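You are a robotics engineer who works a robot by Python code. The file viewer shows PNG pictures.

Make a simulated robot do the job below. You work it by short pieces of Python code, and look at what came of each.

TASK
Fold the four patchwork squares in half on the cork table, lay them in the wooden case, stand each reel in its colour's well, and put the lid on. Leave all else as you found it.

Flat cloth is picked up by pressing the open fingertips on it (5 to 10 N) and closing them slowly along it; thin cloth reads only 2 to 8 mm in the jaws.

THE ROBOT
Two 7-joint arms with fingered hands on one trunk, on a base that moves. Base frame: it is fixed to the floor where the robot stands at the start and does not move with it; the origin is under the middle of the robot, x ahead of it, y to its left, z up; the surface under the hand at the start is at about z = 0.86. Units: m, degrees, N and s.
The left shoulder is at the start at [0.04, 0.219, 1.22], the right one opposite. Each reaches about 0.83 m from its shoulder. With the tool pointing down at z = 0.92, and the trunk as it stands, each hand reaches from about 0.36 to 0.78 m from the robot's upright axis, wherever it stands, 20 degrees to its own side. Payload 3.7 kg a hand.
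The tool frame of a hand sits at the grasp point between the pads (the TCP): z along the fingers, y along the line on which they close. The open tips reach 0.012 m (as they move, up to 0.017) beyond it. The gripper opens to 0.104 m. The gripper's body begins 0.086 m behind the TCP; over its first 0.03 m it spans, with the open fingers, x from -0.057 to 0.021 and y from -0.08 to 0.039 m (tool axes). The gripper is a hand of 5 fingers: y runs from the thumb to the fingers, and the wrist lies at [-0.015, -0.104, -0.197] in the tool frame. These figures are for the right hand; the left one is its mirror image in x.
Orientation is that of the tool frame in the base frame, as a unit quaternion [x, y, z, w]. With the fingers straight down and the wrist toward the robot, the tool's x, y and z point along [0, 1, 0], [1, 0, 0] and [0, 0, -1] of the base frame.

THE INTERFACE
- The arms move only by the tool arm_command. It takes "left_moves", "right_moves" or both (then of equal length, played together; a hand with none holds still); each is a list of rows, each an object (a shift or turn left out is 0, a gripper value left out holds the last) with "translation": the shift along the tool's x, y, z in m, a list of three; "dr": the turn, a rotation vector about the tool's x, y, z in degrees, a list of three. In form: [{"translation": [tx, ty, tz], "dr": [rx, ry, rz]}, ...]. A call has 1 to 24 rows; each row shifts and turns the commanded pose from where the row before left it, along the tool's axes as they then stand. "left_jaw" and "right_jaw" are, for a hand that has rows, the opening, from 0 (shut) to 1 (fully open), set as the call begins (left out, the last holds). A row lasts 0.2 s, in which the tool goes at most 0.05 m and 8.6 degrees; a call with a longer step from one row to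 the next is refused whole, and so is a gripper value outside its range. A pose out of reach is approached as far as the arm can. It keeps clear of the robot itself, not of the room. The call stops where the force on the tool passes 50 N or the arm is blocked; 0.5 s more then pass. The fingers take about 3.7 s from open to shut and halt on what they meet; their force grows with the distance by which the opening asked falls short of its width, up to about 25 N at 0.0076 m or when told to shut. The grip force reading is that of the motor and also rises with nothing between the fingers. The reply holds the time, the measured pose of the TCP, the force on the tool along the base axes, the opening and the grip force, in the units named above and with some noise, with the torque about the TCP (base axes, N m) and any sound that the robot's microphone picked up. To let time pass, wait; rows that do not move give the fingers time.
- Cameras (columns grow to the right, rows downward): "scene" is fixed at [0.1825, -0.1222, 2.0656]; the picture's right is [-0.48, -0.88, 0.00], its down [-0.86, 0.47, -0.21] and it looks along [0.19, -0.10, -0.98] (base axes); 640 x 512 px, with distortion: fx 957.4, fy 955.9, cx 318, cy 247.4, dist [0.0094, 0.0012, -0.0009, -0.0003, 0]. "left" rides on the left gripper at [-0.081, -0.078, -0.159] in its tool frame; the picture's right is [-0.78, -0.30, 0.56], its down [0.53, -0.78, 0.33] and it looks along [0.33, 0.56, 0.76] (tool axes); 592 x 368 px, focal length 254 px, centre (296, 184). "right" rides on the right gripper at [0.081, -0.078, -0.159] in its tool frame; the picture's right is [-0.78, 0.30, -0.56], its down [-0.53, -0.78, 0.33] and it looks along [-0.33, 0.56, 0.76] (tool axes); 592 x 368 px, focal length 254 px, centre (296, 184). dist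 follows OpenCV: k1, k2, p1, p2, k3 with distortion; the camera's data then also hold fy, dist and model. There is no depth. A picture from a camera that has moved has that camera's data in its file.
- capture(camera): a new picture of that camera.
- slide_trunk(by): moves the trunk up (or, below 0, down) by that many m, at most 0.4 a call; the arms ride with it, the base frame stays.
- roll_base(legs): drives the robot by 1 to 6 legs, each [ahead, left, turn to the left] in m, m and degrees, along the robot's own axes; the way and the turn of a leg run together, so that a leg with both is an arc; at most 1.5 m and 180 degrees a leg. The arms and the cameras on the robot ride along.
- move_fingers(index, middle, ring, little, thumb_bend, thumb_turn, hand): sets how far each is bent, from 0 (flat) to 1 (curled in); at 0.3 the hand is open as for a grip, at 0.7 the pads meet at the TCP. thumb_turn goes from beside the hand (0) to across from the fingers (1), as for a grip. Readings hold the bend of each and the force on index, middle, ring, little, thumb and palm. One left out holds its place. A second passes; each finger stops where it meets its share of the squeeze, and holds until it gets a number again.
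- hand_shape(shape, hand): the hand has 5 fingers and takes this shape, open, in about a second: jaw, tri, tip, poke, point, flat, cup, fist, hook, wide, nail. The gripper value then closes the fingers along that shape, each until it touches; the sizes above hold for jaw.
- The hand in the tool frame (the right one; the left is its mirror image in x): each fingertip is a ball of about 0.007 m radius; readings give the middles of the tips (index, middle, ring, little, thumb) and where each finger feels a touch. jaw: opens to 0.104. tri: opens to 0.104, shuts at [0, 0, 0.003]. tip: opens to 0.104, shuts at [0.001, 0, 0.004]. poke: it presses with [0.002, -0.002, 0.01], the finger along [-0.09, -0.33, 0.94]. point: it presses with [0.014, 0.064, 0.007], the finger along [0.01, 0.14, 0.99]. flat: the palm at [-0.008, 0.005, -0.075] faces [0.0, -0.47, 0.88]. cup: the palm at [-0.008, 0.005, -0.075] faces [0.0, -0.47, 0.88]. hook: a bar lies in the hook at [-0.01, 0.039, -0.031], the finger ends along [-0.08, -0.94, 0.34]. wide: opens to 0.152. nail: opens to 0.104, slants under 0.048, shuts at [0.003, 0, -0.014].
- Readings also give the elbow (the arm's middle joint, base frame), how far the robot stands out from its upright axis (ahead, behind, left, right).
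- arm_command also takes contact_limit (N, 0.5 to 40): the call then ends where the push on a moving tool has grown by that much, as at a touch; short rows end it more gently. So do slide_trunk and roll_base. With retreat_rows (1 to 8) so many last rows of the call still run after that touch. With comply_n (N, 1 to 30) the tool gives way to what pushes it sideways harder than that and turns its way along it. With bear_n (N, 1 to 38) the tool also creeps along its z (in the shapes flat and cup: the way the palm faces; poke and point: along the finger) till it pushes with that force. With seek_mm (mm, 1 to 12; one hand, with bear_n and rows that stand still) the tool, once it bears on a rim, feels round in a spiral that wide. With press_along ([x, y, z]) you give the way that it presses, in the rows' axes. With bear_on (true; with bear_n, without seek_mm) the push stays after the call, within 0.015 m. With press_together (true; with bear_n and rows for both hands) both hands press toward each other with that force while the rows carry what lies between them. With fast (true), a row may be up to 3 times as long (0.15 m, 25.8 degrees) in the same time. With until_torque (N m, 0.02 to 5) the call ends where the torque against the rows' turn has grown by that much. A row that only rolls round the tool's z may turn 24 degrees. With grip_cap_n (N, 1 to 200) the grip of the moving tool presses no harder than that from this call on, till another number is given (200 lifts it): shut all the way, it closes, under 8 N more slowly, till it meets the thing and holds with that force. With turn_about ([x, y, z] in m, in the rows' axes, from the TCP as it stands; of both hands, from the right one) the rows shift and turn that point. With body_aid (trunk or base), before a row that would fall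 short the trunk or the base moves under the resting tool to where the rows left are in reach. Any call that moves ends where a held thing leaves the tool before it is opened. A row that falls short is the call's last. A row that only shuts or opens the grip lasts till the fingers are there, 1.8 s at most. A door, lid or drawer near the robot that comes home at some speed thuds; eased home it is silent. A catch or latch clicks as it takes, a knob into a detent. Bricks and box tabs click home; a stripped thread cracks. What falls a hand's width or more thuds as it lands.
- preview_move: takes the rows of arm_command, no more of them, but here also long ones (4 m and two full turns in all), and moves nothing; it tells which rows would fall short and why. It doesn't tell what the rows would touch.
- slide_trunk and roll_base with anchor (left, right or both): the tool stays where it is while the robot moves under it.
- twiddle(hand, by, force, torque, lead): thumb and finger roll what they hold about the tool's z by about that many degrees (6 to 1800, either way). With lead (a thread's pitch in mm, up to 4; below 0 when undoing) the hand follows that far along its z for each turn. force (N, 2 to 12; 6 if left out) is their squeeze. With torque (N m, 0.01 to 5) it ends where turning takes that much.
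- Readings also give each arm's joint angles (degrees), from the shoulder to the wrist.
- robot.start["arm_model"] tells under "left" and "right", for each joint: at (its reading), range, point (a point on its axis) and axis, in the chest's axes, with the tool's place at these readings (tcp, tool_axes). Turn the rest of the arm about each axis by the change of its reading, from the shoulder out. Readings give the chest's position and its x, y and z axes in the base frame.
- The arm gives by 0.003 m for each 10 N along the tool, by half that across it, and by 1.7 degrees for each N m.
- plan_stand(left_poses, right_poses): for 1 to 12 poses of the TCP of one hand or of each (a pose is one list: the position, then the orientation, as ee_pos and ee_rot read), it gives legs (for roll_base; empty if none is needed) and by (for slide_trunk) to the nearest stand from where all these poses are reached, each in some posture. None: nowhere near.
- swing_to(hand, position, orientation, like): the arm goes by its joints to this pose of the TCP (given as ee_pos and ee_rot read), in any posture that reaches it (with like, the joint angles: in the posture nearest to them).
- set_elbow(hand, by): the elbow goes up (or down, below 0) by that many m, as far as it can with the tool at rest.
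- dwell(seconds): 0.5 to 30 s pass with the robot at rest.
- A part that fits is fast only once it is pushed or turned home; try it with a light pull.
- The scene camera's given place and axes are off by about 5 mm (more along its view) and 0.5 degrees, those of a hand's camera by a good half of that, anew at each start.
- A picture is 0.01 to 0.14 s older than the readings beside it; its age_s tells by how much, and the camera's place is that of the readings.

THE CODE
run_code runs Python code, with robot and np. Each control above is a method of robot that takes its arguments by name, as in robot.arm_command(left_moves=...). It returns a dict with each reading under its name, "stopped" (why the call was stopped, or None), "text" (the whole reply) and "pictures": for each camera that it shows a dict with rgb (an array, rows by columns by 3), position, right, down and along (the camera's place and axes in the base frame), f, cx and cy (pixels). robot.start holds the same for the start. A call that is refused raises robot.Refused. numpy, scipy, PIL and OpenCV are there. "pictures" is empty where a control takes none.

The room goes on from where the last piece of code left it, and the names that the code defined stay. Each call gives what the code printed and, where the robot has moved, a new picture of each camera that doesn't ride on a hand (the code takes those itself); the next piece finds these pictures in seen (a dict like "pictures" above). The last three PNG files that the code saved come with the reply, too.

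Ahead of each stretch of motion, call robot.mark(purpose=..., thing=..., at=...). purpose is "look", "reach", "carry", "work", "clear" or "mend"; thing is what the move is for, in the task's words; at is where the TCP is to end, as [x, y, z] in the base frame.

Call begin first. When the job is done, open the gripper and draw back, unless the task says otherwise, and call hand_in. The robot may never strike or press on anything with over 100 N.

Request:
begin()

```text
The code runs in /workdir/runs/start0.
clock: 0.0
left_ee_pos: [0.483, -0.0916, 1.0566]
left_ee_rot: [0.707, 0.707, -0.003, -0.001]
left_contact_force: [0.0, 0.0, 0.0]
left_ft_torque: [0.0, 0.0, 0.0]
left_gripper_width: 0.1036
left_gripper_force: 0.0
left_shape: jaw
left_bend: [0.3, 0.3, 0.3, 0.3, 0.3, 0.97]
left_finger forces: [0.1, 0.0, 0.0, 0.1, 0.1, 0.1]
left_fingertips: [[-0.006, 0.058, 0.0034], [0.0115, 0.0592, 0.0046], [0.0281, 0.0603, -0.0005], [0.0436, 0.0567, -0.0189], [0.0003, -0.0596, 0.0017]]
left_joint angles: [110.3, 1.7, -105.5, 93.3, -107.9, 75.4, -83.7]
left_elbow: [0.34, 0.2091, 1.3249]
right_ee_pos: [0.2979, -0.39, 0.9935]
right_ee_rot: [0.706, 0.708, 0.001, -0.005]
right_contact_force: [0.0, 0.0, 0.0]
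right_ft_torque: [0.0, 0.0, 0.0]
right_gripper_width: 0.1037
right_gripper_force: 0.0
right_shape: jaw
right_bend: [0.3, 0.3, 0.3, 0.3, 0.3, 0.97]
right_finger forces: [0.0, 0.1, 0.1, 0.0, 0.0, 0.0]
right_fingertips: [[0.0062, 0.058, 0.003], [-0.0109, 0.0589, 0.0042], [-0.0283, 0.059, 0.0001], [-0.0429, 0.0574, -0.0187], [0.0003, -0.0593, 0.0023]]
right_joint angles: [-26.8, 45.9, 47.3, 141.1, 61.4, -90.3, 13.9]
right_elbow: [-0.0429, -0.4571, 1.0261]
trunk travel left (down, up): [-0.457, 0.015]
robot x, y, heading: [0.0018, -0.0018, 0.0]
stands out: [0.56, 0.3, 0.28, 0.53]
chest position: [0.0017, -0.0025, 1.2194]
chest axes: [[1.0, 0.0, -0.0013], [0.0, 1.0, 0.0021], [0.0013, -0.0021, 1.0]]
at 0 s; pictures: scene
```

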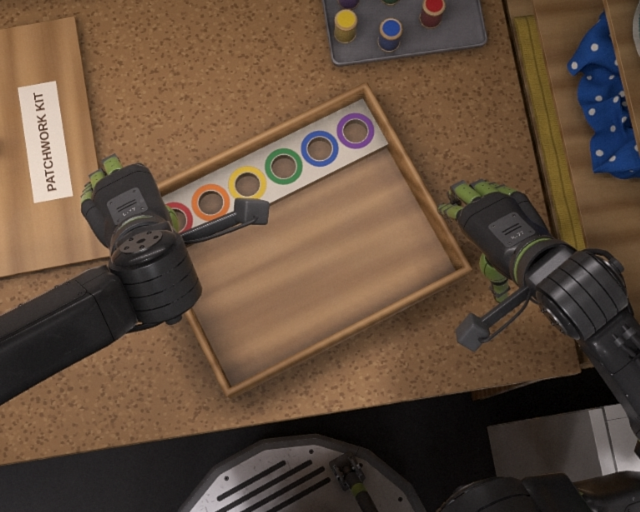

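```python
import numpy as np, cv2, json
from PIL import Image
print(robot.start.keys())
print(robot.start['arm_model'])
print([m for m in dir(robot) if not m.startswith('_')])
def save(p,name,s=2):
    im=Image.fromarray(np.asarray(p['rgb']).astype(np.uint8))
    im=im.resize((int(im.width*s),int(im.height*s)),Image.LANCZOS); im.save(name)
P0={}
for c in ['scene','left','right']:
    r=robot.capture(camera=c)
    p=r['pictures'][c]; P0[c]=p
    print(c,{k:v for k,v in p.items() if k!='rgb'})
    save(p,f'{c}0.png',2)
```

```text
dict_keys(['stopped', 'text', 'clock', 'left_ee_pos', 'left_ee_rot', 'left_contact_force', 'left_ft_torque', 'left_gripper_width', 'left_gripper_force', 'left_shape', 'left_bend', 'left_finger forces', 'left_fingertips', 'left_joint angles', 'left_elbow', 'right_ee_pos', 'right_ee_rot', 'right_contact_force', 'right_ft_torque', 'right_gripper_width', 'right_gripper_force', 'right_shape', 'right_bend', 'right_finger forces', 'right_fingertips', 'right_joint angles', 'right_elbow', 'trunk travel left (down, up)', 'robot x, y, heading', 'stands out', 'chest position', 'chest axes', 'pictures', 'arm_model'])
{'left': {'at': [110.31, 1.71, -105.52, 93.31, -107.95, 75.38, -83.65], 'range': [[-66.0, 170.0], [-23.0, 147.0], [-147.0, 147.0], [2.0, 144.0], [-164.0, 164.0], [-115.0, 115.0], [-172.0, 172.0]], 'point': [[0.0384, 0.1532, 0.0003], [0.0384, 0.2217, 0.0002], [0.1275, 0.2246, 0.0333], [0.338, 0.2121, 0.1058], [0.363, 0.1213, 0.0883], [0.3761, -0.0706, 0.0368], [0.4091, -0.071, -0.0072]], 'axis': [[0.0, -1.0, 0.0021], [-0.3483, 0.002, 0.9374], [-0.937, -0.0305, -0.3481], [0.3282, 0.2655, -0.9065], [-0.0659, 0.9638, 0.2584], [0.7953, -0.1057, 0.5969], [-0.5997, 0.0064, 0.8002]], 'slides': [False, False, False, False, False, False, False], 'tcp': [0.48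, -0.0872, -0.1606], 'tool_axes': [[-0.0001, 1.0, -0.0081], [1.0, 0.0001, -0.0026], [-0.0026, -0.0081, -1.0]]}, 'right': {'at': [-26.79, 45.88, 47.27, 141.11, 61.44, -90.34, 13.87], 'range': [[-66.0, 170.0], [-23.0, 147.0], [-147.0, 147.0], [2.0, 144.0], [-164.0, 164.0], [-115.0, 115.0], [-172.0, 172.0]], 'point': [[0.0384, -0.1481, 0.0009], [0.0384, -0.2166, 0.0011], [0.0086, -0.285, -0.0579], [-0.044, -0.455, -0.1923], [0.0376, -0.4496, -0.1424], [0.1915, -0.402, -0.0254], [0.2245, -0.4017, -0.0695]], 'axis': [[0.0, -1.0, 0.0021], [-0.8932, 0.0009, 0.4496], [-0.313, -0.7192, -0.6203], [-0.4372, -0.4707, 0.7664], [0.773, 0.2389, 0.5877], [0.1948, -0.971, 0.1385], [0.5992, 0.0061, -0.8006]], 'slides': [False, False, False, False, False, False, False], 'tcp': [0.2953, -0.3856, -0.2229], 'tool_axes': [[-0.003, 1.0, 0.0053], [1.0, 0.003, -0.0033], [-0.0033, 0.0053, -1.0]]}}
['Refused', 'start']
scene {'position': array([ 0.1825, -0.1222,  2.0656]), 'right': array([-0.4786, -0.878 ,  0.    ]), 'down': array([-0.8579,  0.4676, -0.2131]), 'along': array([ 0.1871, -0.102 , -0.977 ]), 'f': 957.4, 'cx': 318.0, 'cy': 247.4, 'fy': 955.9, 'dist': array([ 0.0094,  0.0012, -0.0009, -0.0003,  0.    ]), 'model': 'radial', 'age_s': 0.073}
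left {'position': array([ 0.406 , -0.1717,  1.2164]), 'right': array([-0.2979, -0.7791, -0.5516]), 'down': array([-0.7787,  0.5325, -0.3316]), 'along': array([ 0.5521,  0.3307, -0.7654]), 'f': 254.4, 'cx': 296.0, 'cy': 184.0, 'age_s': 0.042}
right {'position': array([ 0.2204, -0.31  ,  1.1541]), 'right': array([ 0.3016, -0.7798,  0.5487]), 'down': array([-0.7765, -0.5348, -0.3331]), 'along': array([ 0.5531, -0.3256, -0.7668]), 'f': 254.4, 'cx': 296.0, 'cy': 184.0, 'age_s': 0.046}
at 0 s; pictures: scene0.png, left0.png, right0.png
```

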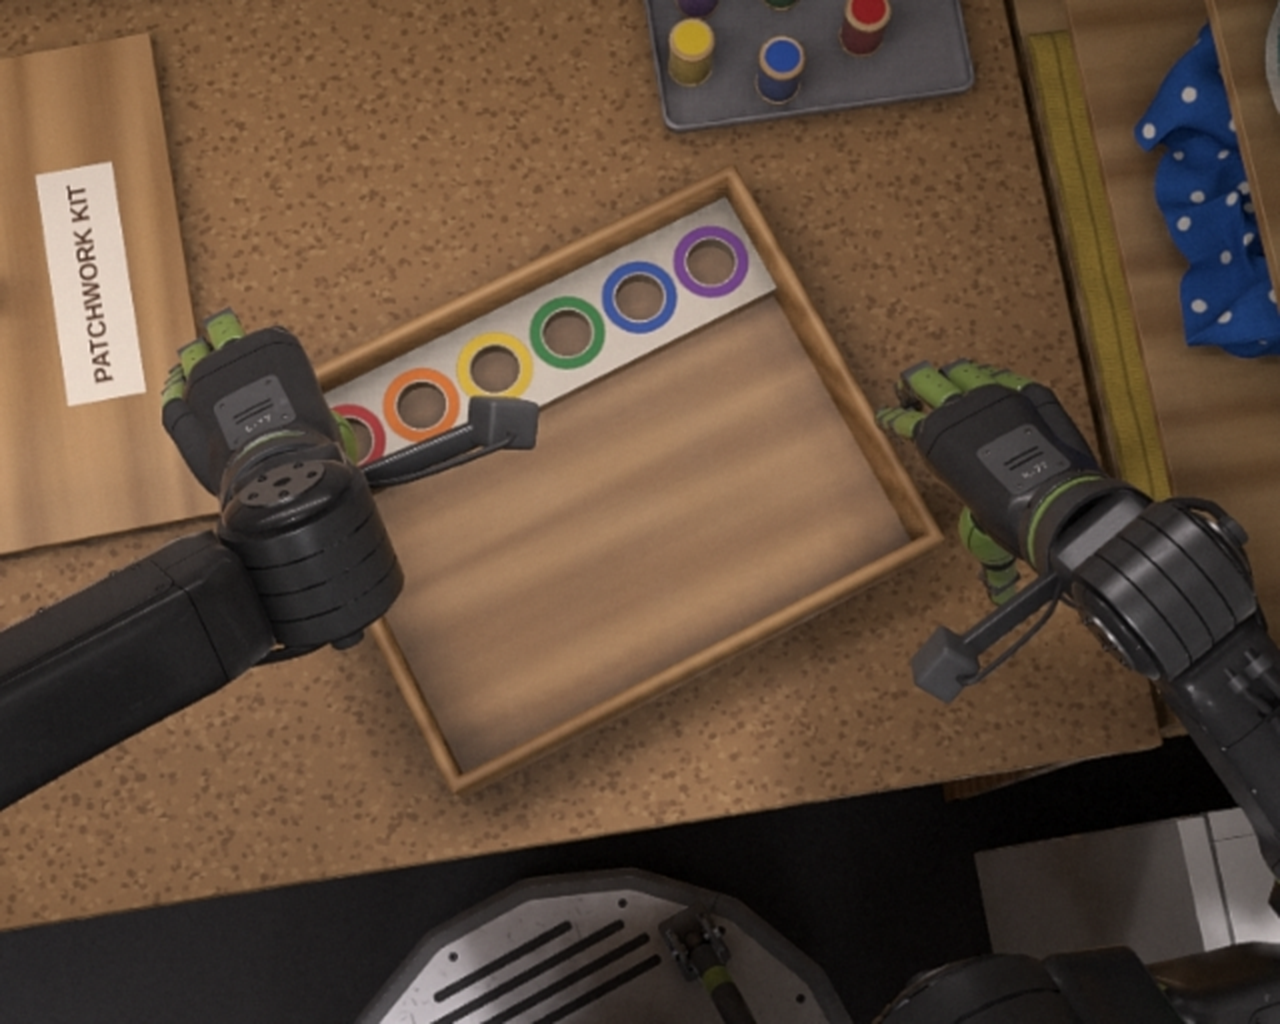

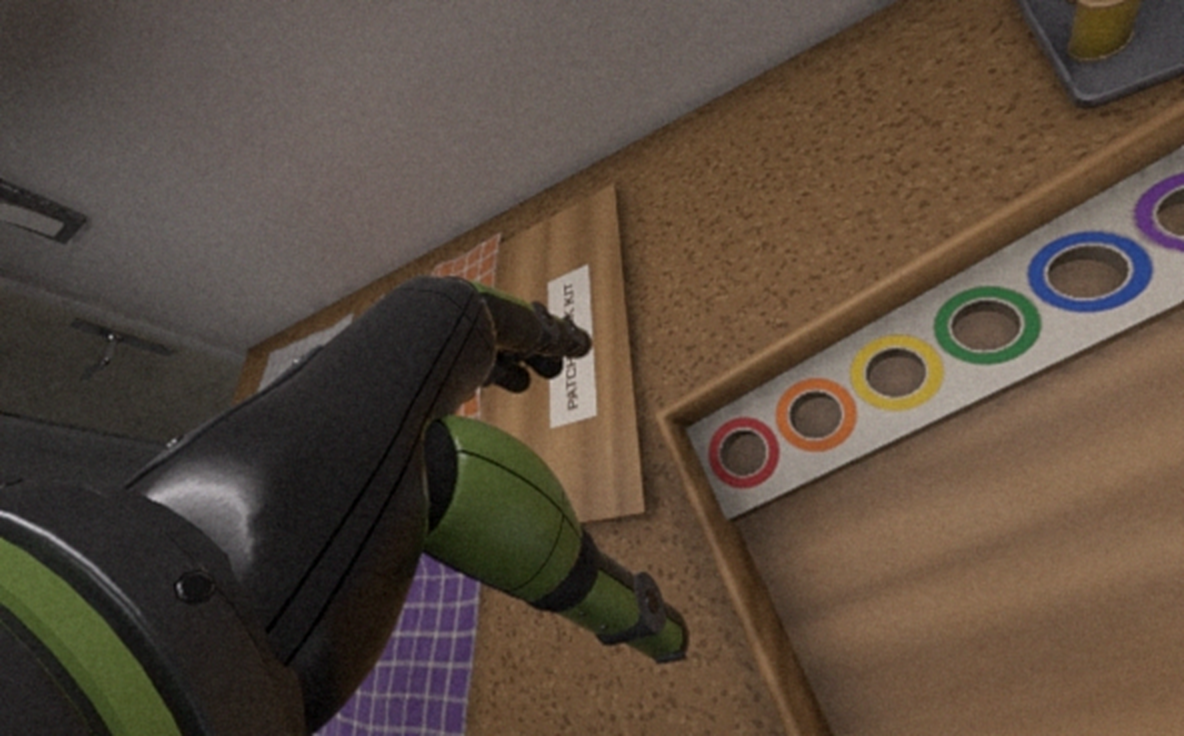

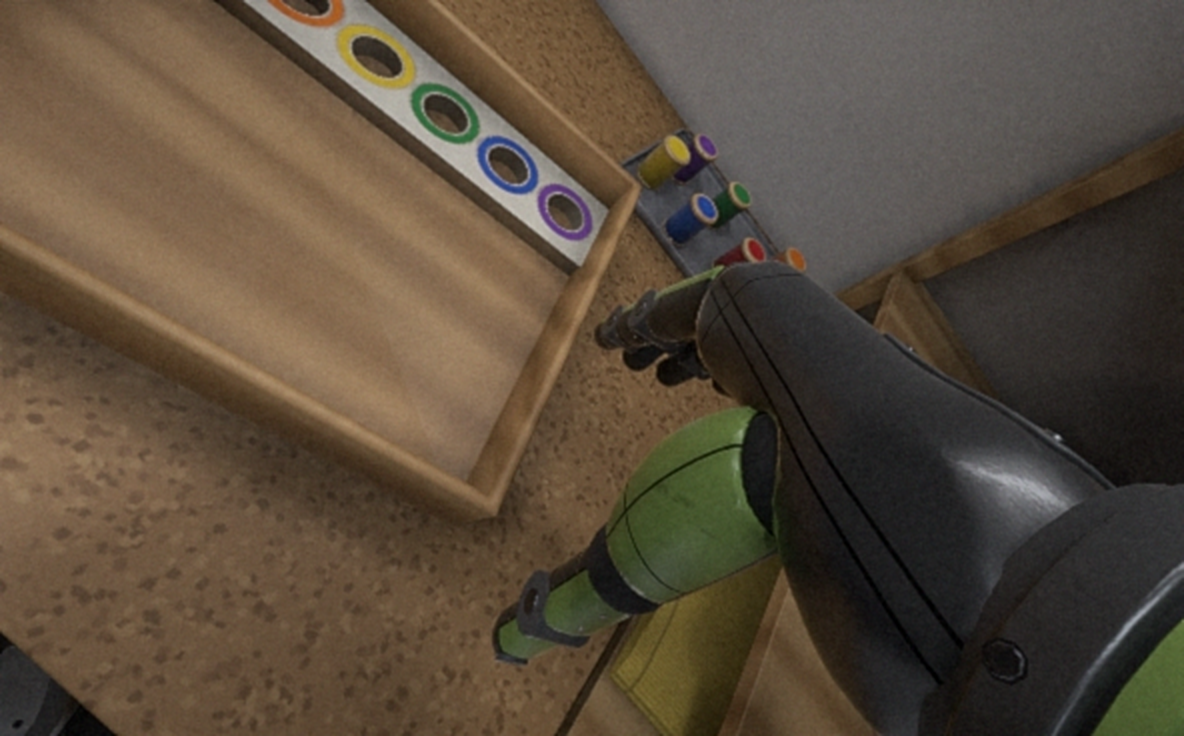

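```python
from scipy.spatial.transform import Rotation as Rot
def camK(p):
    return np.array([[p['f'],0,p['cx']],[0,p.get('fy',p['f']),p['cy']],[0,0,1.]]), np.array(p.get('dist',[0,0,0,0,0]),float)
def camR(p):
    R=np.array([p['right'],p['down'],p['along']],float)
    u,s,vt=np.linalg.svd(R); return u@vt
def ray(p,uv):
    K,d=camK(p)
    n=cv2.undistortPoints(np.array([[uv]],float),K,d)[0,0]
    v=camR(p).T@np.array([n[0],n[1],1.]); return np.array(p['position'],float),v/np.linalg.norm(v)
def onz(p,uv,z):
    o,v=ray(p,uv); return o+v*(z-o[2])/v[2]
def proj(p,X):
    X=np.atleast_2d(np.array(X,float)); K,d=camK(p)
    c=(X-np.array(p['position']))@camR(p).T
    x=c[:,0]/c[:,2]; y=c[:,1]/c[:,2]; r2=x*x+y*y
    k=1+d[0]*r2+d[1]*r2*r2+d[4]*r2**3
    xd=x*k+2*d[2]*x*y+d[3]*(r2+2*x*x); yd=y*k+d[2]*(r2+2*y*y)+2*d[3]*x*y
    uv=np.c_[K[0,0]*xd+K[0,2],K[1,1]*yd+K[1,2]]
    uv[c[:,2]<=0.01]=-1e4
    return uv
def tri(obs):
    A=np.zeros((3,3));b=np.zeros(3)
    rs=[ray(p,uv) for p,uv in obs]
    for o,v in rs:
        M=np.eye(3)-np.outer(v,v);A+=M;b+=M@o
    X=np.linalg.solve(A,b)
    return X,[float(np.linalg.norm(np.cross(X-o,v))) for o,v in rs]
def topview(p,z,xr,yr,res=0.001,grid=0.05):
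    # picture up = +x, picture left = +y
    xs=np.arange(xr[1],xr[0],-res); ys=np.arange(yr[1],yr[0],-res)
    YY,XX=np.meshgrid(ys,xs)
    uv=proj(p,np.c_[XX.ravel(),YY.ravel(),np.full(XX.size,z)])
    im=cv2.remap(np.asarray(p['rgb']).astype(np.uint8),uv[:,0].reshape(XX.shape).astype(np.float32),uv[:,1].reshape(XX.shape).astype(np.float32),cv2.INTER_CUBIC)
    im=np.ascontiguousarray(im)
    if grid:
        for x in np.arange(np.ceil(xr[0]/grid)*grid,xr[1],grid):
            r=int(round((xr[1]-x)/res)); cv2.putText(im,f'{x:.2f}',(0,r),0,0.4,(255,255,255),1)
            for y in np.arange(np.ceil(yr[0]/grid)*grid,yr[1],grid):
                c=int(round((yr[1]-y)/res)); cv2.drawMarker(im,(c,r),(0,255,255),cv2.MARKER_CROSS,5,1)
        for y in np.arange(np.ceil(yr[0]/grid)*grid,yr[1],grid):
            c=int(round((yr[1]-y)/res)); cv2.putText(im,f'{y:.2f}',(c-15,12),0,0.4,(255,255,255),1)
    return im
np.set_printoptions(precision=4,suppress=True,linewidth=150)
S,L,R_=P0['scene'],P0['left'],P0['right']
h=lambda a:(np.array(a)+0.5)/2-0.5
print('purple well',tri([(S,h((711,261))),(R_,h((565,211)))]))
print('blue well',tri([(S,h((639,297))),(R_,h((507,164))),(L,h((1090,271)))]))
print('green well',tri([(S,h((567,333))),(R_,h((445,113))),(L,h((987,325)))]))
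print('yellow well',tri([(S,h((494,369))),(R_,h((376,56))),(L,h((896,373)))]))
print('orange well',tri([(S,h((421,405))),(L,h((816,414)))]))
print('case corner FR',tri([(S,h((733,170))),(R_,h((640,186)))]))
print('case corner NR',tri([(S,h((942,538))),(R_,h((497,513)))]))
print('lid corner',tri([(S,h((151,34))),(L,h((614,184)))]))
print('label',tri([(S,h((111,162))),(L,h((588,265)))]),tri([(S,h((146,392))),(L,h((596,416)))]))
print('yellow reel top',tri([(S,h((691,38))),(R_,h((677,151)))]))
print('blue reel top',tri([(S,h((782,55))),(R_,h((706,209)))]))
print('red reel top',tri([(S,h((870,10))),(R_,h((753,251)))]))
Image.fromarray(topview(S,0.80,(0.05,0.85),(-0.7,0.3))).save('a.png')
Image.fromarray(topview(L,0.80,(0.1,1.3),(-0.5,1.0),res=0.0015,grid=0.1)).save('b.png')
Image.fromarray(topview(R_,0.80,(0.0,1.0),(-0.9,0.1))).save('c.png')
```

```text
purple well (array([ 0.5214, -0.3588,  0.8863]), [0.003217685100333449, 0.0032176851003335436])
blue well (array([ 0.515 , -0.3067,  0.8951]), [0.005014766466706946, 0.004705356866112826, 0.0041465925774110185])
green well (array([ 0.5155, -0.2559,  0.8958]), [0.00504140453327419, 0.004514268976788171, 0.004559838818709399])
yellow well (array([ 0.5162, -0.2049,  0.8962]), [0.005395007568996088, 0.004579969215674776, 0.005389884806386441])
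orange well (array([ 0.5641, -0.156 ,  0.752 ]), [0.0008501319302368452, 0.0008501319302368905])
case corner FR (array([ 0.5587, -0.3941,  0.92  ]), [0.0028755126560143203, 0.0028755126560143355])
case corner NR (array([ 0.2907, -0.3949,  0.9079]), [0.00043112885281228127, 0.0004311288528123719])
lid corner (array([ 0.8607, -0.113 ,  0.8464]), [0.000825380455235096, 0.0008253804552351445])
label (array([ 0.7911, -0.0478,  0.8421]), [0.00010019174701541048, 0.00010019174701536626]) (array([0.6309, 0.0023, 0.8432]), [0.002308464643710836, 0.002308464643710882])
yellow reel top (array([ 0.6566, -0.4184,  0.9057]), [0.002720007319166636, 0.0027200073191664116])
blue reel top (array([ 0.618 , -0.4652,  0.9056]), [0.002299724708913259, 0.0022997247089132306])
red reel top (array([ 0.6191, -0.5302,  0.9049]), [0.003916618976034607, 0.003916618976034539])
at 0 s; pictures: a.png, b.png, c.png
```

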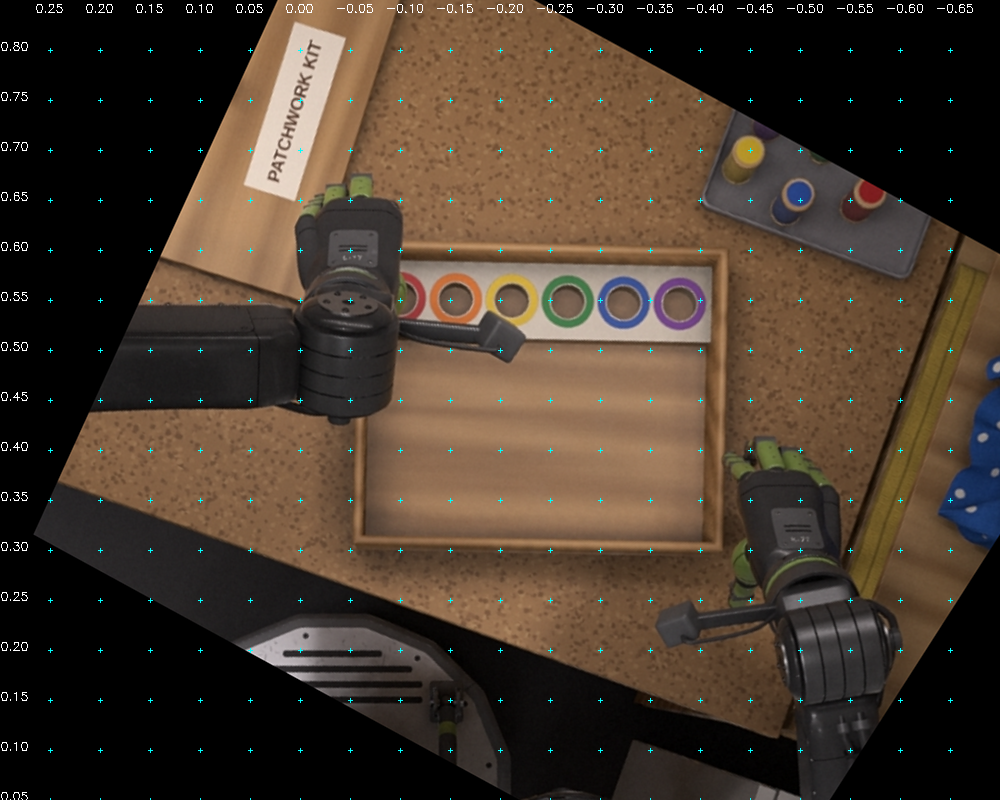

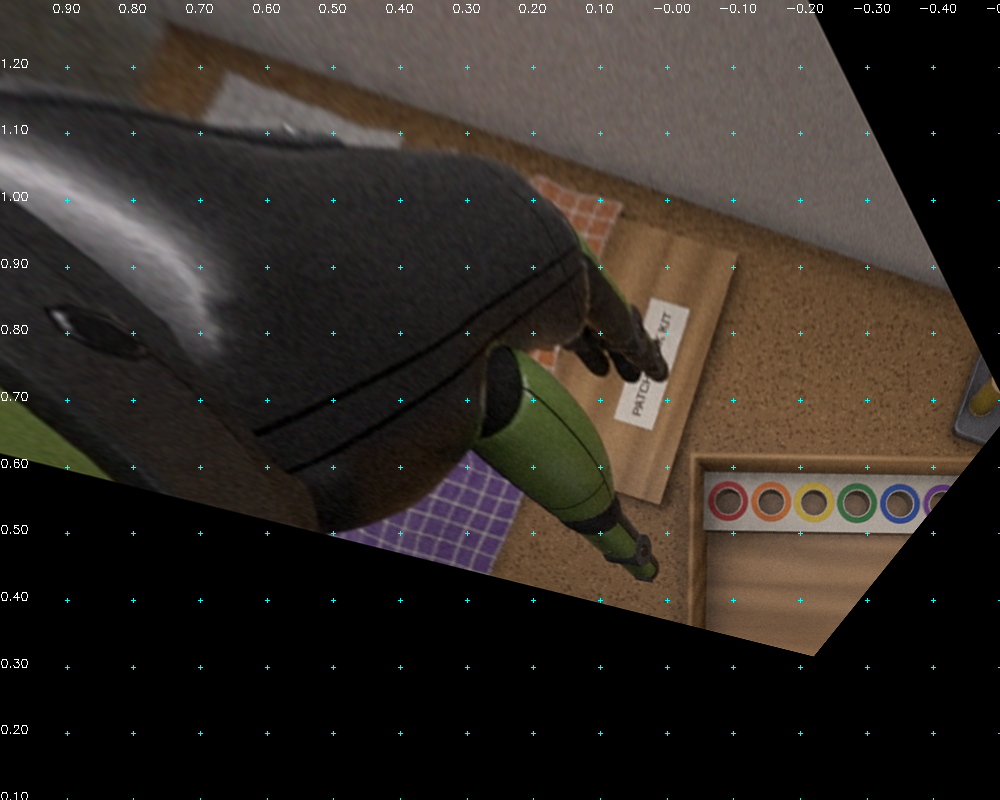

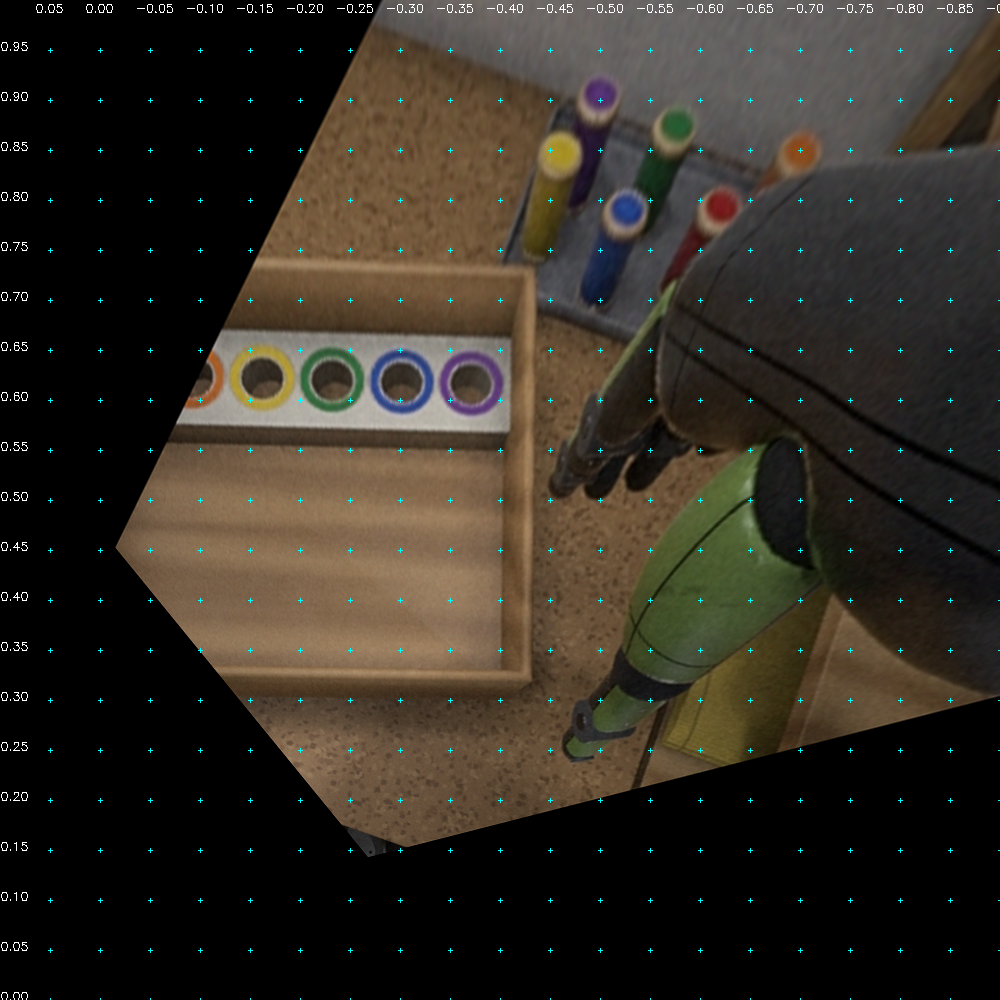

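```python
def crop(p,box,name,s=4,gain=1.0):
    a=np.clip(np.asarray(p['rgb']).astype(float)*gain,0,255).astype(np.uint8)
    im=Image.fromarray(a).crop(box); im=im.resize((im.width*s,im.height*s),Image.BICUBIC); im.save(name)
def avgcap(c,n=6):
    ps=[robot.capture(camera=c)['pictures'][c] for i in range(n)]
    p=dict(ps[-1]); p['rgb']=np.mean([np.asarray(q['rgb'],float) for q in ps],0).round().astype(np.uint8); return p
L0=avgcap('left'); R0=avgcap('right'); S0=avgcap('scene')
crop(L0,(100,70,360,290),'a.png',5,1.4)
crop(S0,(0,0,200,300),'b.png',4,1.2)
crop(S0,(150,330,640,512),'c.png',3,2)
print(robot.start['text'])
print(robot.capture(camera='left')['text'])
```

```text
clock: 0.0
left_ee_pos: [0.483, -0.0916, 1.0566]
left_ee_rot: [0.707, 0.707, -0.003, -0.001]
left_contact_force: [0.0, 0.0, 0.0]
left_ft_torque: [0.0, 0.0, 0.0]
left_gripper_width: 0.1036
left_gripper_force: 0.0
left_shape: jaw
left_bend: [0.3, 0.3, 0.3, 0.3, 0.3, 0.97]
left_finger forces: [0.1, 0.0, 0.0, 0.1, 0.1, 0.1]
left_fingertips: [[-0.006, 0.058, 0.0034], [0.0115, 0.0592, 0.0046], [0.0281, 0.0603, -0.0005], [0.0436, 0.0567, -0.0189], [0.0003, -0.0596, 0.0017]]
left_joint angles: [110.3, 1.7, -105.5, 93.3, -107.9, 75.4, -83.7]
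left_elbow: [0.34, 0.2091, 1.3249]
right_ee_pos: [0.2979, -0.39, 0.9935]
right_ee_rot: [0.706, 0.708, 0.001, -0.005]
right_contact_force: [0.0, 0.0, 0.0]
right_ft_torque: [0.0, 0.0, 0.0]
right_gripper_width: 0.1037
right_gripper_force: 0.0
right_shape: jaw
right_bend: [0.3, 0.3, 0.3, 0.3, 0.3, 0.97]
right_finger forces: [0.0, 0.1, 0.1, 0.0, 0.0, 0.0]
right_fingertips: [[0.0062, 0.058, 0.003], [-0.0109, 0.0589, 0.0042], [-0.0283, 0.059, 0.0001], [-0.0429, 0.0574, -0.0187], [0.0003, -0.0593, 0.0023]]
right_joint angles: [-26.8, 45.9, 47.3, 141.1, 61.4, -90.3, 13.9]
right_elbow: [-0.0429, -0.4571, 1.0261]
trunk travel left (down, up): [-0.457, 0.015]
robot x, y, heading: [0.0018, -0.0018, 0.0]
stands out: [0.56, 0.3, 0.28, 0.53]
chest position: [0.0017, -0.0025, 1.2194]
chest axes: [[1.0, 0.0, -0.0013], [0.0, 1.0, 0.0021], [0.0013, -0.0021, 1.0]]
taken
at 0 s; pictures: a.png, b.png, c.png
```

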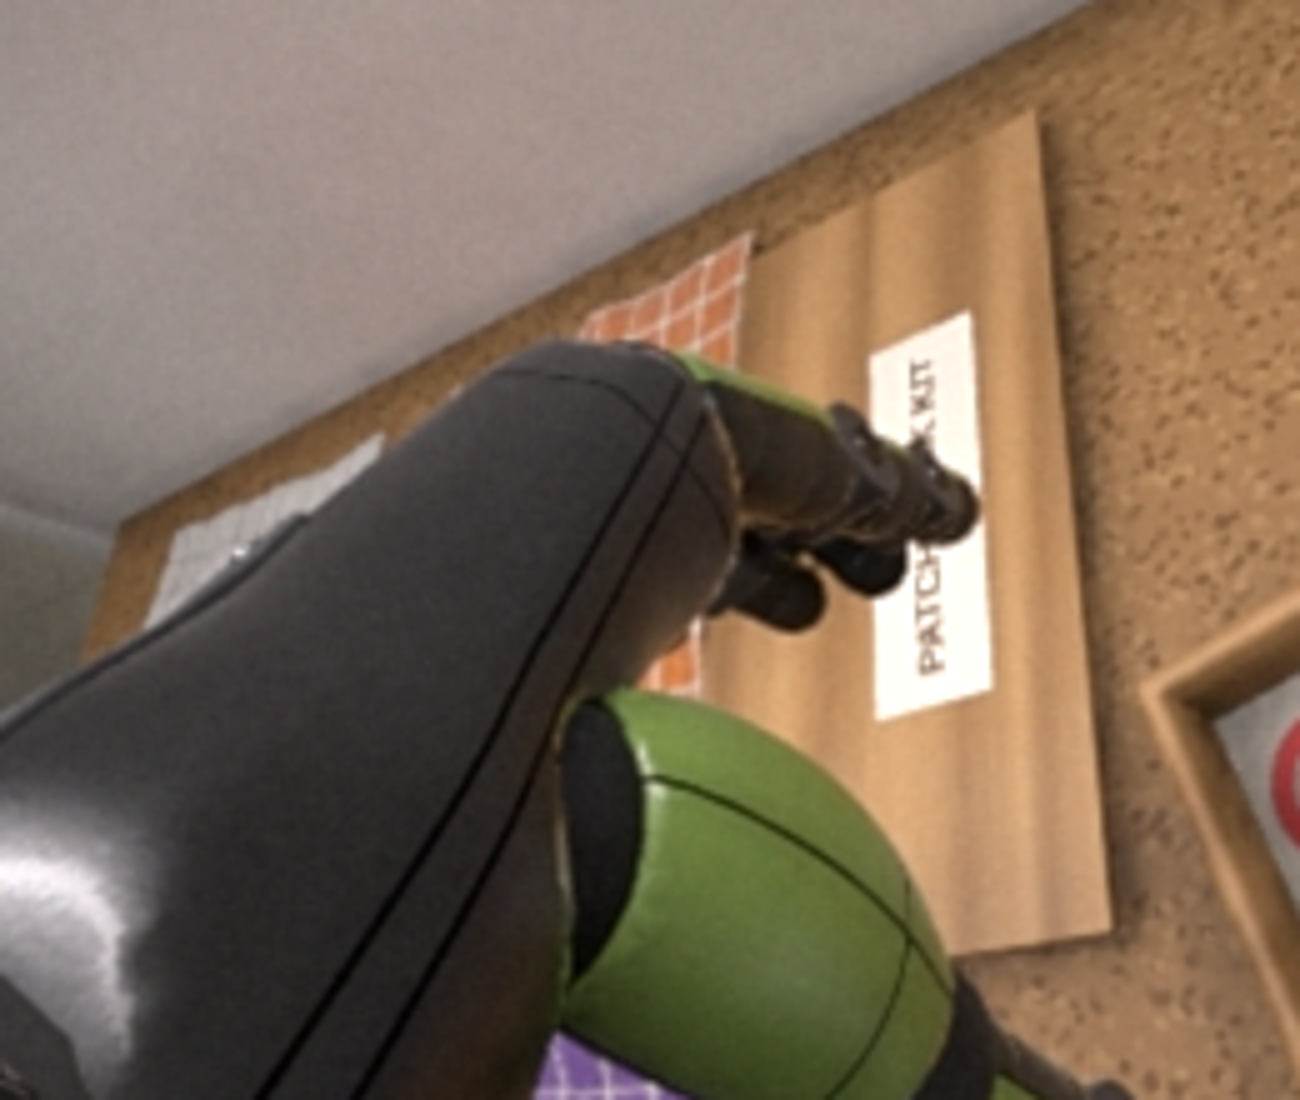

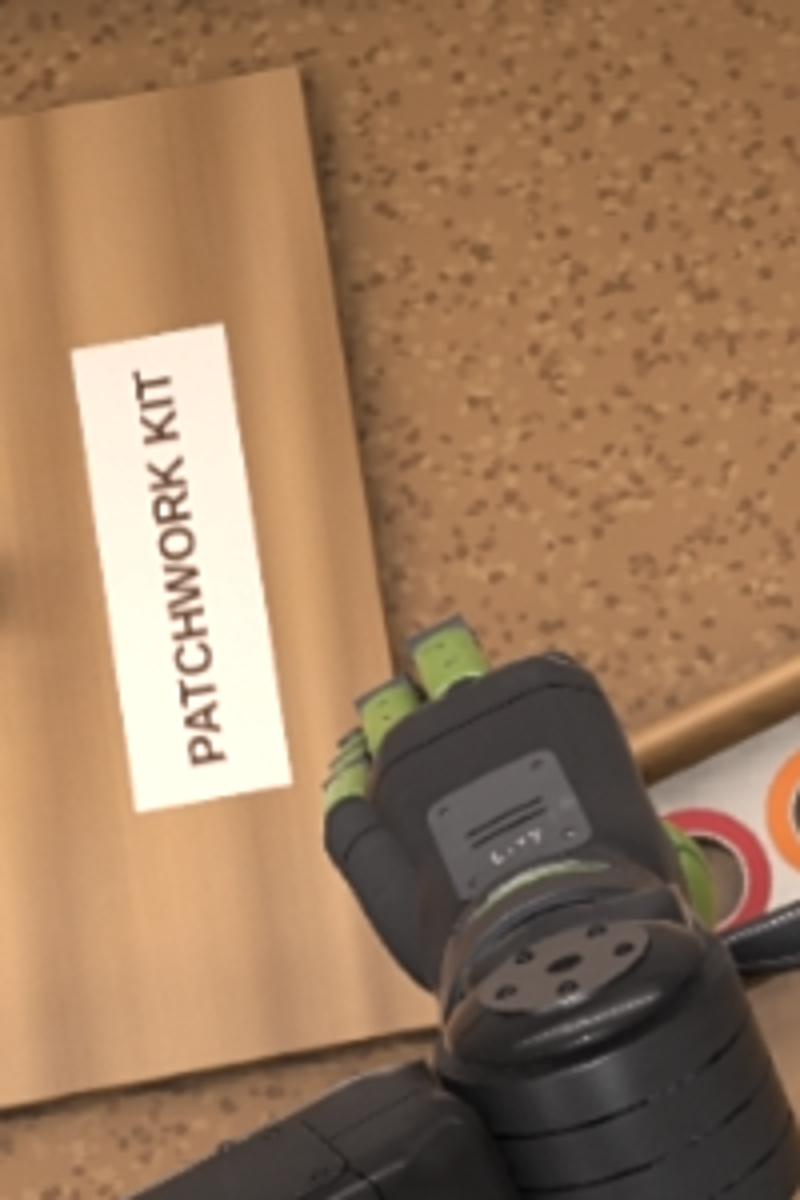

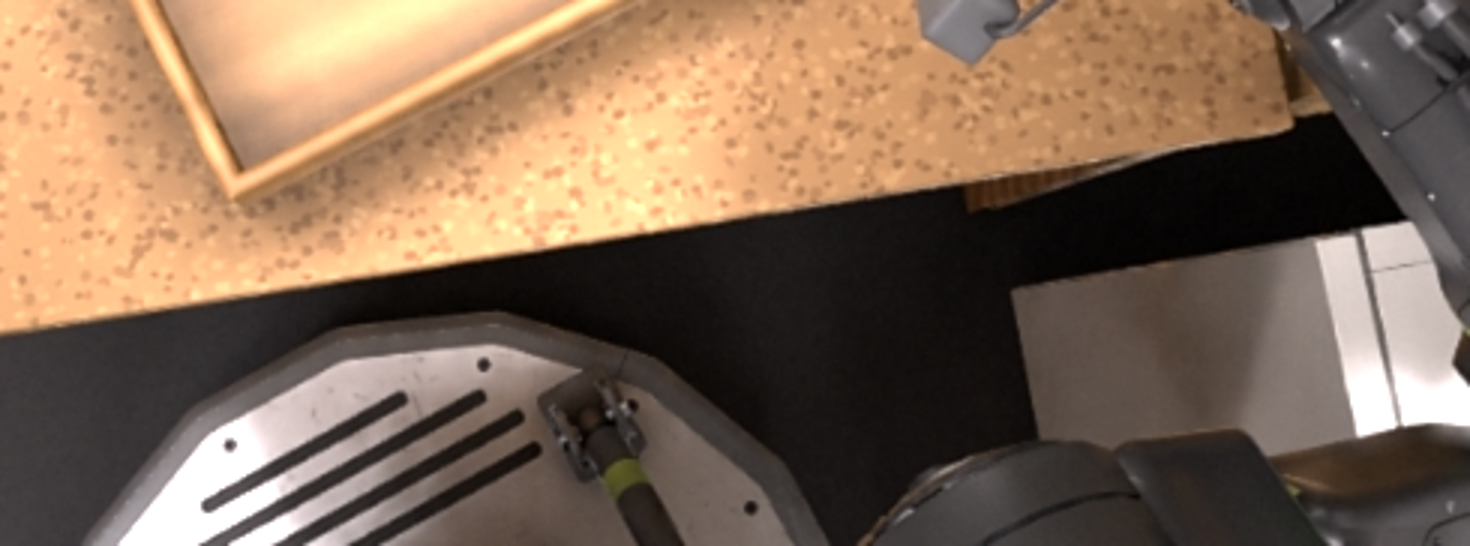

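```python
from scipy.spatial.transform import Slerp
ST=dict(robot.start)
LOG=[]
def upd(r):
    for k,v in r.items():
        if k not in('pictures',): ST[k]=v
    LOG.append({k:v for k,v in r.items() if k!='pictures'})
    return r
def pose(hn): return np.array(ST[hn+'_ee_pos'],float),Rot.from_quat(ST[hn+'_ee_rot'])
RD=Rot.from_matrix(np.array([[0,1,0],[1,0,0],[0,0,-1.]]).T)
def ori(yaw=0,pitch=0,roll=0):
    # yaw about base z; pitch>0: fingers lean forward (away from wrist); roll>0: fingers lean to the left
    return Rot.from_euler('z',yaw,degrees=True)*Rot.from_euler('y',-pitch,degrees=True)*Rot.from_euler('x',roll,degrees=True)*RD
def rows_from(p0,R0,poses):
    rows=[]
    for p,R in poses:
        rows.append({'translation':[float(x) for x in R0.inv().apply(np.array(p)-p0)],'dr':[float(x) for x in (R0.inv()*R).as_rotvec(degrees=True)]})
        p0,R0=np.array(p),R
    return rows
def dense(p0,R0,wps,rnd=0.03):
    P=[np.array(p0,float)]+[np.array(w[0],float) for w in wps]; Rs=[R0]+[w[1] for w in wps]
    sl=Slerp(np.arange(len(P)),Rot.concatenate(Rs))
    pts=[];ts=[]
    n=len(P)
    def lin(t):
        i=min(int(t),n-2); return P[i]+(t-i)*(P[i+1]-P[i])
    cuts=[]
    for i in range(1,n-1):
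        la=np.linalg.norm(P[i]-P[i-1]); lb=np.linalg.norm(P[i+1]-P[i])
        cuts.append((i,min(0.5,rnd/max(la,1e-6)),min(0.5,rnd/max(lb,1e-6))))
    T=np.linspace(0,n-1,(n-1)*200+1)
    for t in T:
        q=lin(t)
        for i,a,b in cuts:
            if a>0 and i-a<t<i+b:
                s=0.5*(t-(i-a))/a if t<i else 0.5+0.5*(t-i)/b
                q=(1-s)**2*lin(i-a)+2*s*(1-s)*P[i]+s*s*lin(i+b)
        pts.append(q)
    return np.array(pts),sl(T)
def plan(p0,R0,wps,step=0.04,astep=7,rnd=0.03,n=None,ease=True):
    pts,Rs=dense(p0,R0,wps,rnd)
    dl=np.linalg.norm(np.diff(pts,axis=0),axis=1)/step
    da=(Rs[:-1].inv()*Rs[1:]).magnitude()*180/np.pi/astep
    c=np.r_[0,np.cumsum(np.maximum(dl,da)+1e-9)]
    need=int(np.ceil(c[-1]-1e-4))
    if ease and need>=3: need+=1
    need=max(need,1)
    if n is None: n=need
    w=np.ones(n)
    if ease and n>=4: w[0]=0.55; w[-1]=0.45
    s=np.cumsum(w)/w.sum()*c[-1]
    idx=np.interp(s,c,np.arange(len(c)))
    out=[]
    sl=Slerp(np.arange(len(c)),Rs)
    for k in idx:
        k=min(k,len(c)-1)
        out.append((np.array([np.interp(k,np.arange(len(c)),pts[:,j]) for j in range(3)]),sl(k)))
    return out
def build(left=None,right=None,step=0.04,astep=7,rnd=0.03,n=None,ease=True,hold=0,start=None):
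    W={'left':left,'right':right}; W={k:v for k,v in W.items() if v is not None}
    st={k:(start[k] if start and k in start else pose(k)) for k in W}
    if n is None: n=max(len(plan(*st[k],v,step,astep,rnd,None,ease)) for k,v in W.items())
    out={}
    for k,v in W.items():
        out[k+'_moves']=rows_from(*st[k],plan(*st[k],v,step,astep,rnd,n,ease))+[{'translation':[0,0,0]}]*hold
    return out
def show(r=None,hands=('left','right')):
    if r is not None: print('t',r.get('clock'),'stopped:',r.get('stopped'))
    for k in hands:
        p,R=pose(k); e=(R*RD.inv()).as_euler('ZYX',degrees=True)
        print(k,'pos',p,'ypr',np.round([e[0],-e[1],e[2]],1),'F',ST[k+'_contact_force'],'w',ST[k+'_gripper_width'],'gf',ST[k+'_gripper_force'],'ff',ST[k+'_finger forces'],'q',ST[k+'_joint angles'],'elb',ST[k+'_elbow'])
    if r is not None:
        known=('clock','left_','right_','trunk travel','robot x','stands out','chest ')
        ex=[l for l in r['text'].split('\n') if not l.startswith(known)]
        if ex: print('  >>',' | '.join(ex))
def go(left=None,right=None,step=0.04,astep=7,rnd=0.03,n=None,ease=True,hold=0,quiet=False,start=None,**kw):
    b=build(left,right,step,astep,rnd,n,ease,hold,start)
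    N=len(next(iter(b.values())))
    for i in range(0,N,24):
        r=upd(robot.arm_command(**{k:v[i:i+24] for k,v in b.items()},**kw))
        if r['stopped']: break
    if not quiet: show(r,[k[:-6] for k in b])
    return r
def prev(left=None,right=None,**kw):
    b=build(left,right,**kw)
    r=robot.preview_move(**b); print(len(next(iter(b.values()))),'rows:',r['text']); return r
for uv in [(0,465),(470,393),(580,372),(500,0)]: print(onz(S,uv,0.85))
prev(left=[((0.42,0.38,1.12),ori(10))],right=[((0.36,-0.32,1.10),ori(0))])
```

```text
[0.3611 0.2282 0.85  ]
[ 0.1589 -0.3271  0.85  ]
[ 0.1152 -0.4624  0.85  ]
[ 0.6016 -0.6358  0.85  ]
13 rows: every row is in reach
left fingertips at the last pose, as now bent (base frame): [[0.477, 0.385, 1.117], [0.475, 0.402, 1.116], [0.473, 0.419, 1.12], [0.467, 0.433, 1.139], [0.361, 0.371, 1.118]]
right fingertips at the last pose, as now bent (base frame): [[0.417, -0.313, 1.099], [0.418, -0.33, 1.098], [0.418, -0.347, 1.102], [0.416, -0.362, 1.121], [0.3, -0.319, 1.1]]
at 0 s; pictures: scene
```

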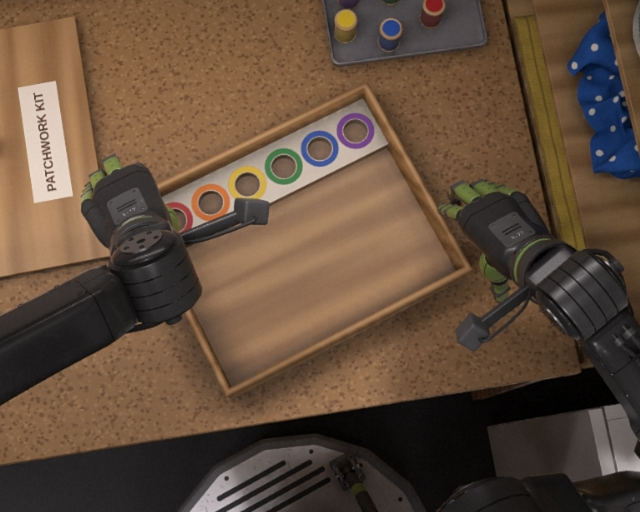

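```python
robot.mark(purpose='look',thing='patchwork squares',at=[0.44,0.42,1.12])
r=go(left=[((0.44,0.42,1.12),ori(10))],step=0.045)
L1=avgcap('left'); S1=avgcap('scene')
crop(L1,(0,0,592,368),'a.png',2,1.2)
Image.fromarray(topview(L1,0.85,(0.2,1.3),(-0.3,1.0),res=0.001,grid=0.1)).save('b.png')
```

```text
t 3.9 stopped: None
left pos [0.4387 0.4213 1.1202] ypr [ 9.9  0.  -0.4] F [0.4, 0.0, -0.4] w 0.1036 gf 0.1 ff [0.1, 0.1, 0.1, 0.0, 0.1, 0.0] q [126.5, 86.4, -108.7, 113.7, -103.0, 75.4, -142.0] elb [0.0751, 0.535, 1.238]
  >> left joints allow a turn about the tool's z of: [20.0, -160.0]
at 4 s; pictures: scene, a.png, b.png
```

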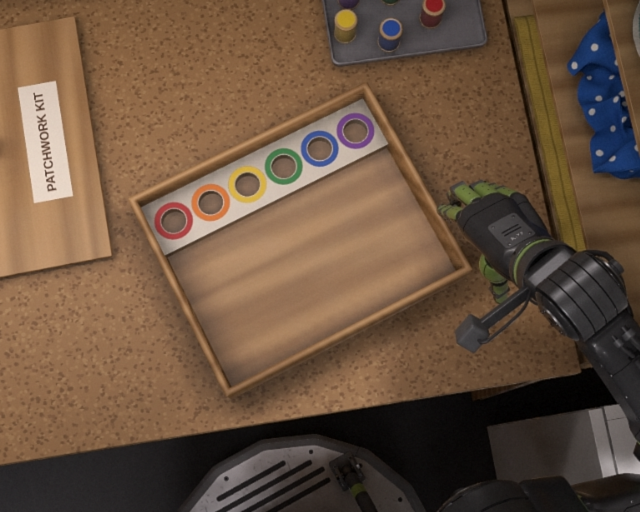

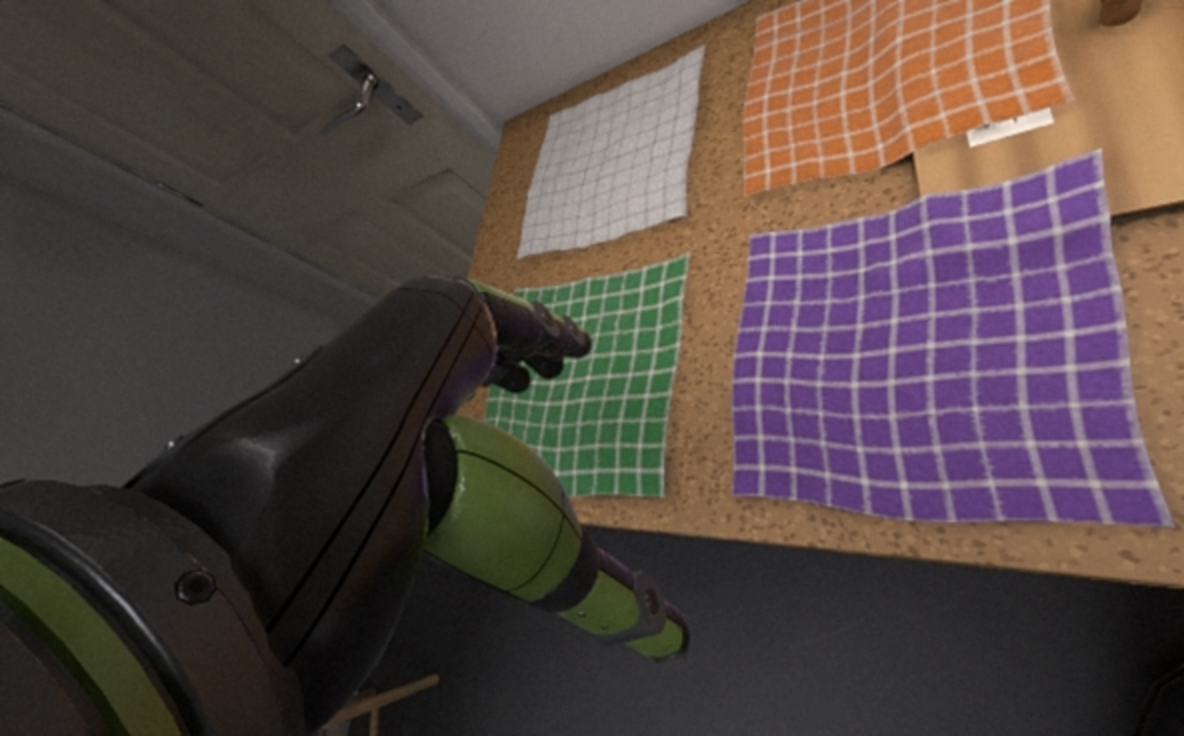

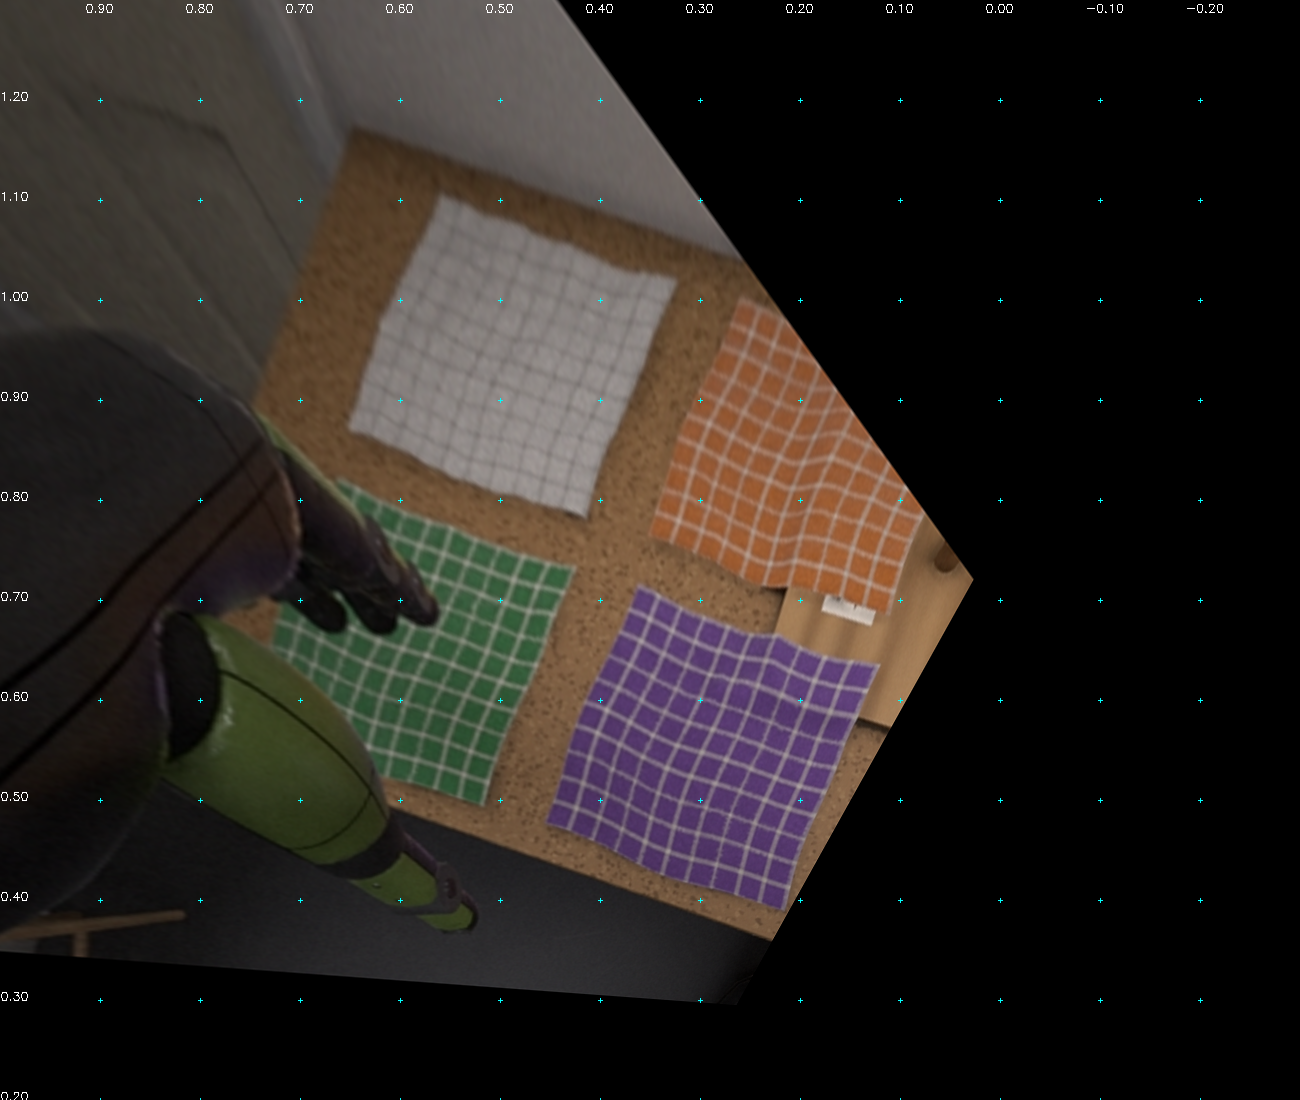

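```python
def gam(p,g=0.5):
    q=dict(p); q['rgb']=(255*(np.asarray(p['rgb'])/255.)**g).astype(np.uint8); return q
L1=avgcap('left',16)
crop(gam(L1,0.5),(0,0,592,368),'a.png',3)
crop(gam(L0,0.5),(0,60,200,260),'b.png',5)
crop(gam(L1,0.5),(140,310,260,368),'c.png',10)
TH=-19.6
TR=Rot.from_euler('z',TH,degrees=True)
def T(u,v,z): return TR.apply([u,v,z])
def UV(X): return TR.inv().apply(np.array(X,float))
X,e=tri([(L0,h((110,340))),(L1,h((370,82)))]); print('handle',UV(X),e)
X,e=tri([(L0,h((248,350))),(L1,h((503,122)))]); print('table corner',UV(X),e)
```

```text
handle [0.8754 1.1321 1.0146] [0.0015687665032733794, 0.001568766503273488]
table corner [0.8876 1.0056 0.8473] [0.003259758902598606, 0.0032597589025988053]
at 4 s; pictures: a.png, b.png, c.png
```

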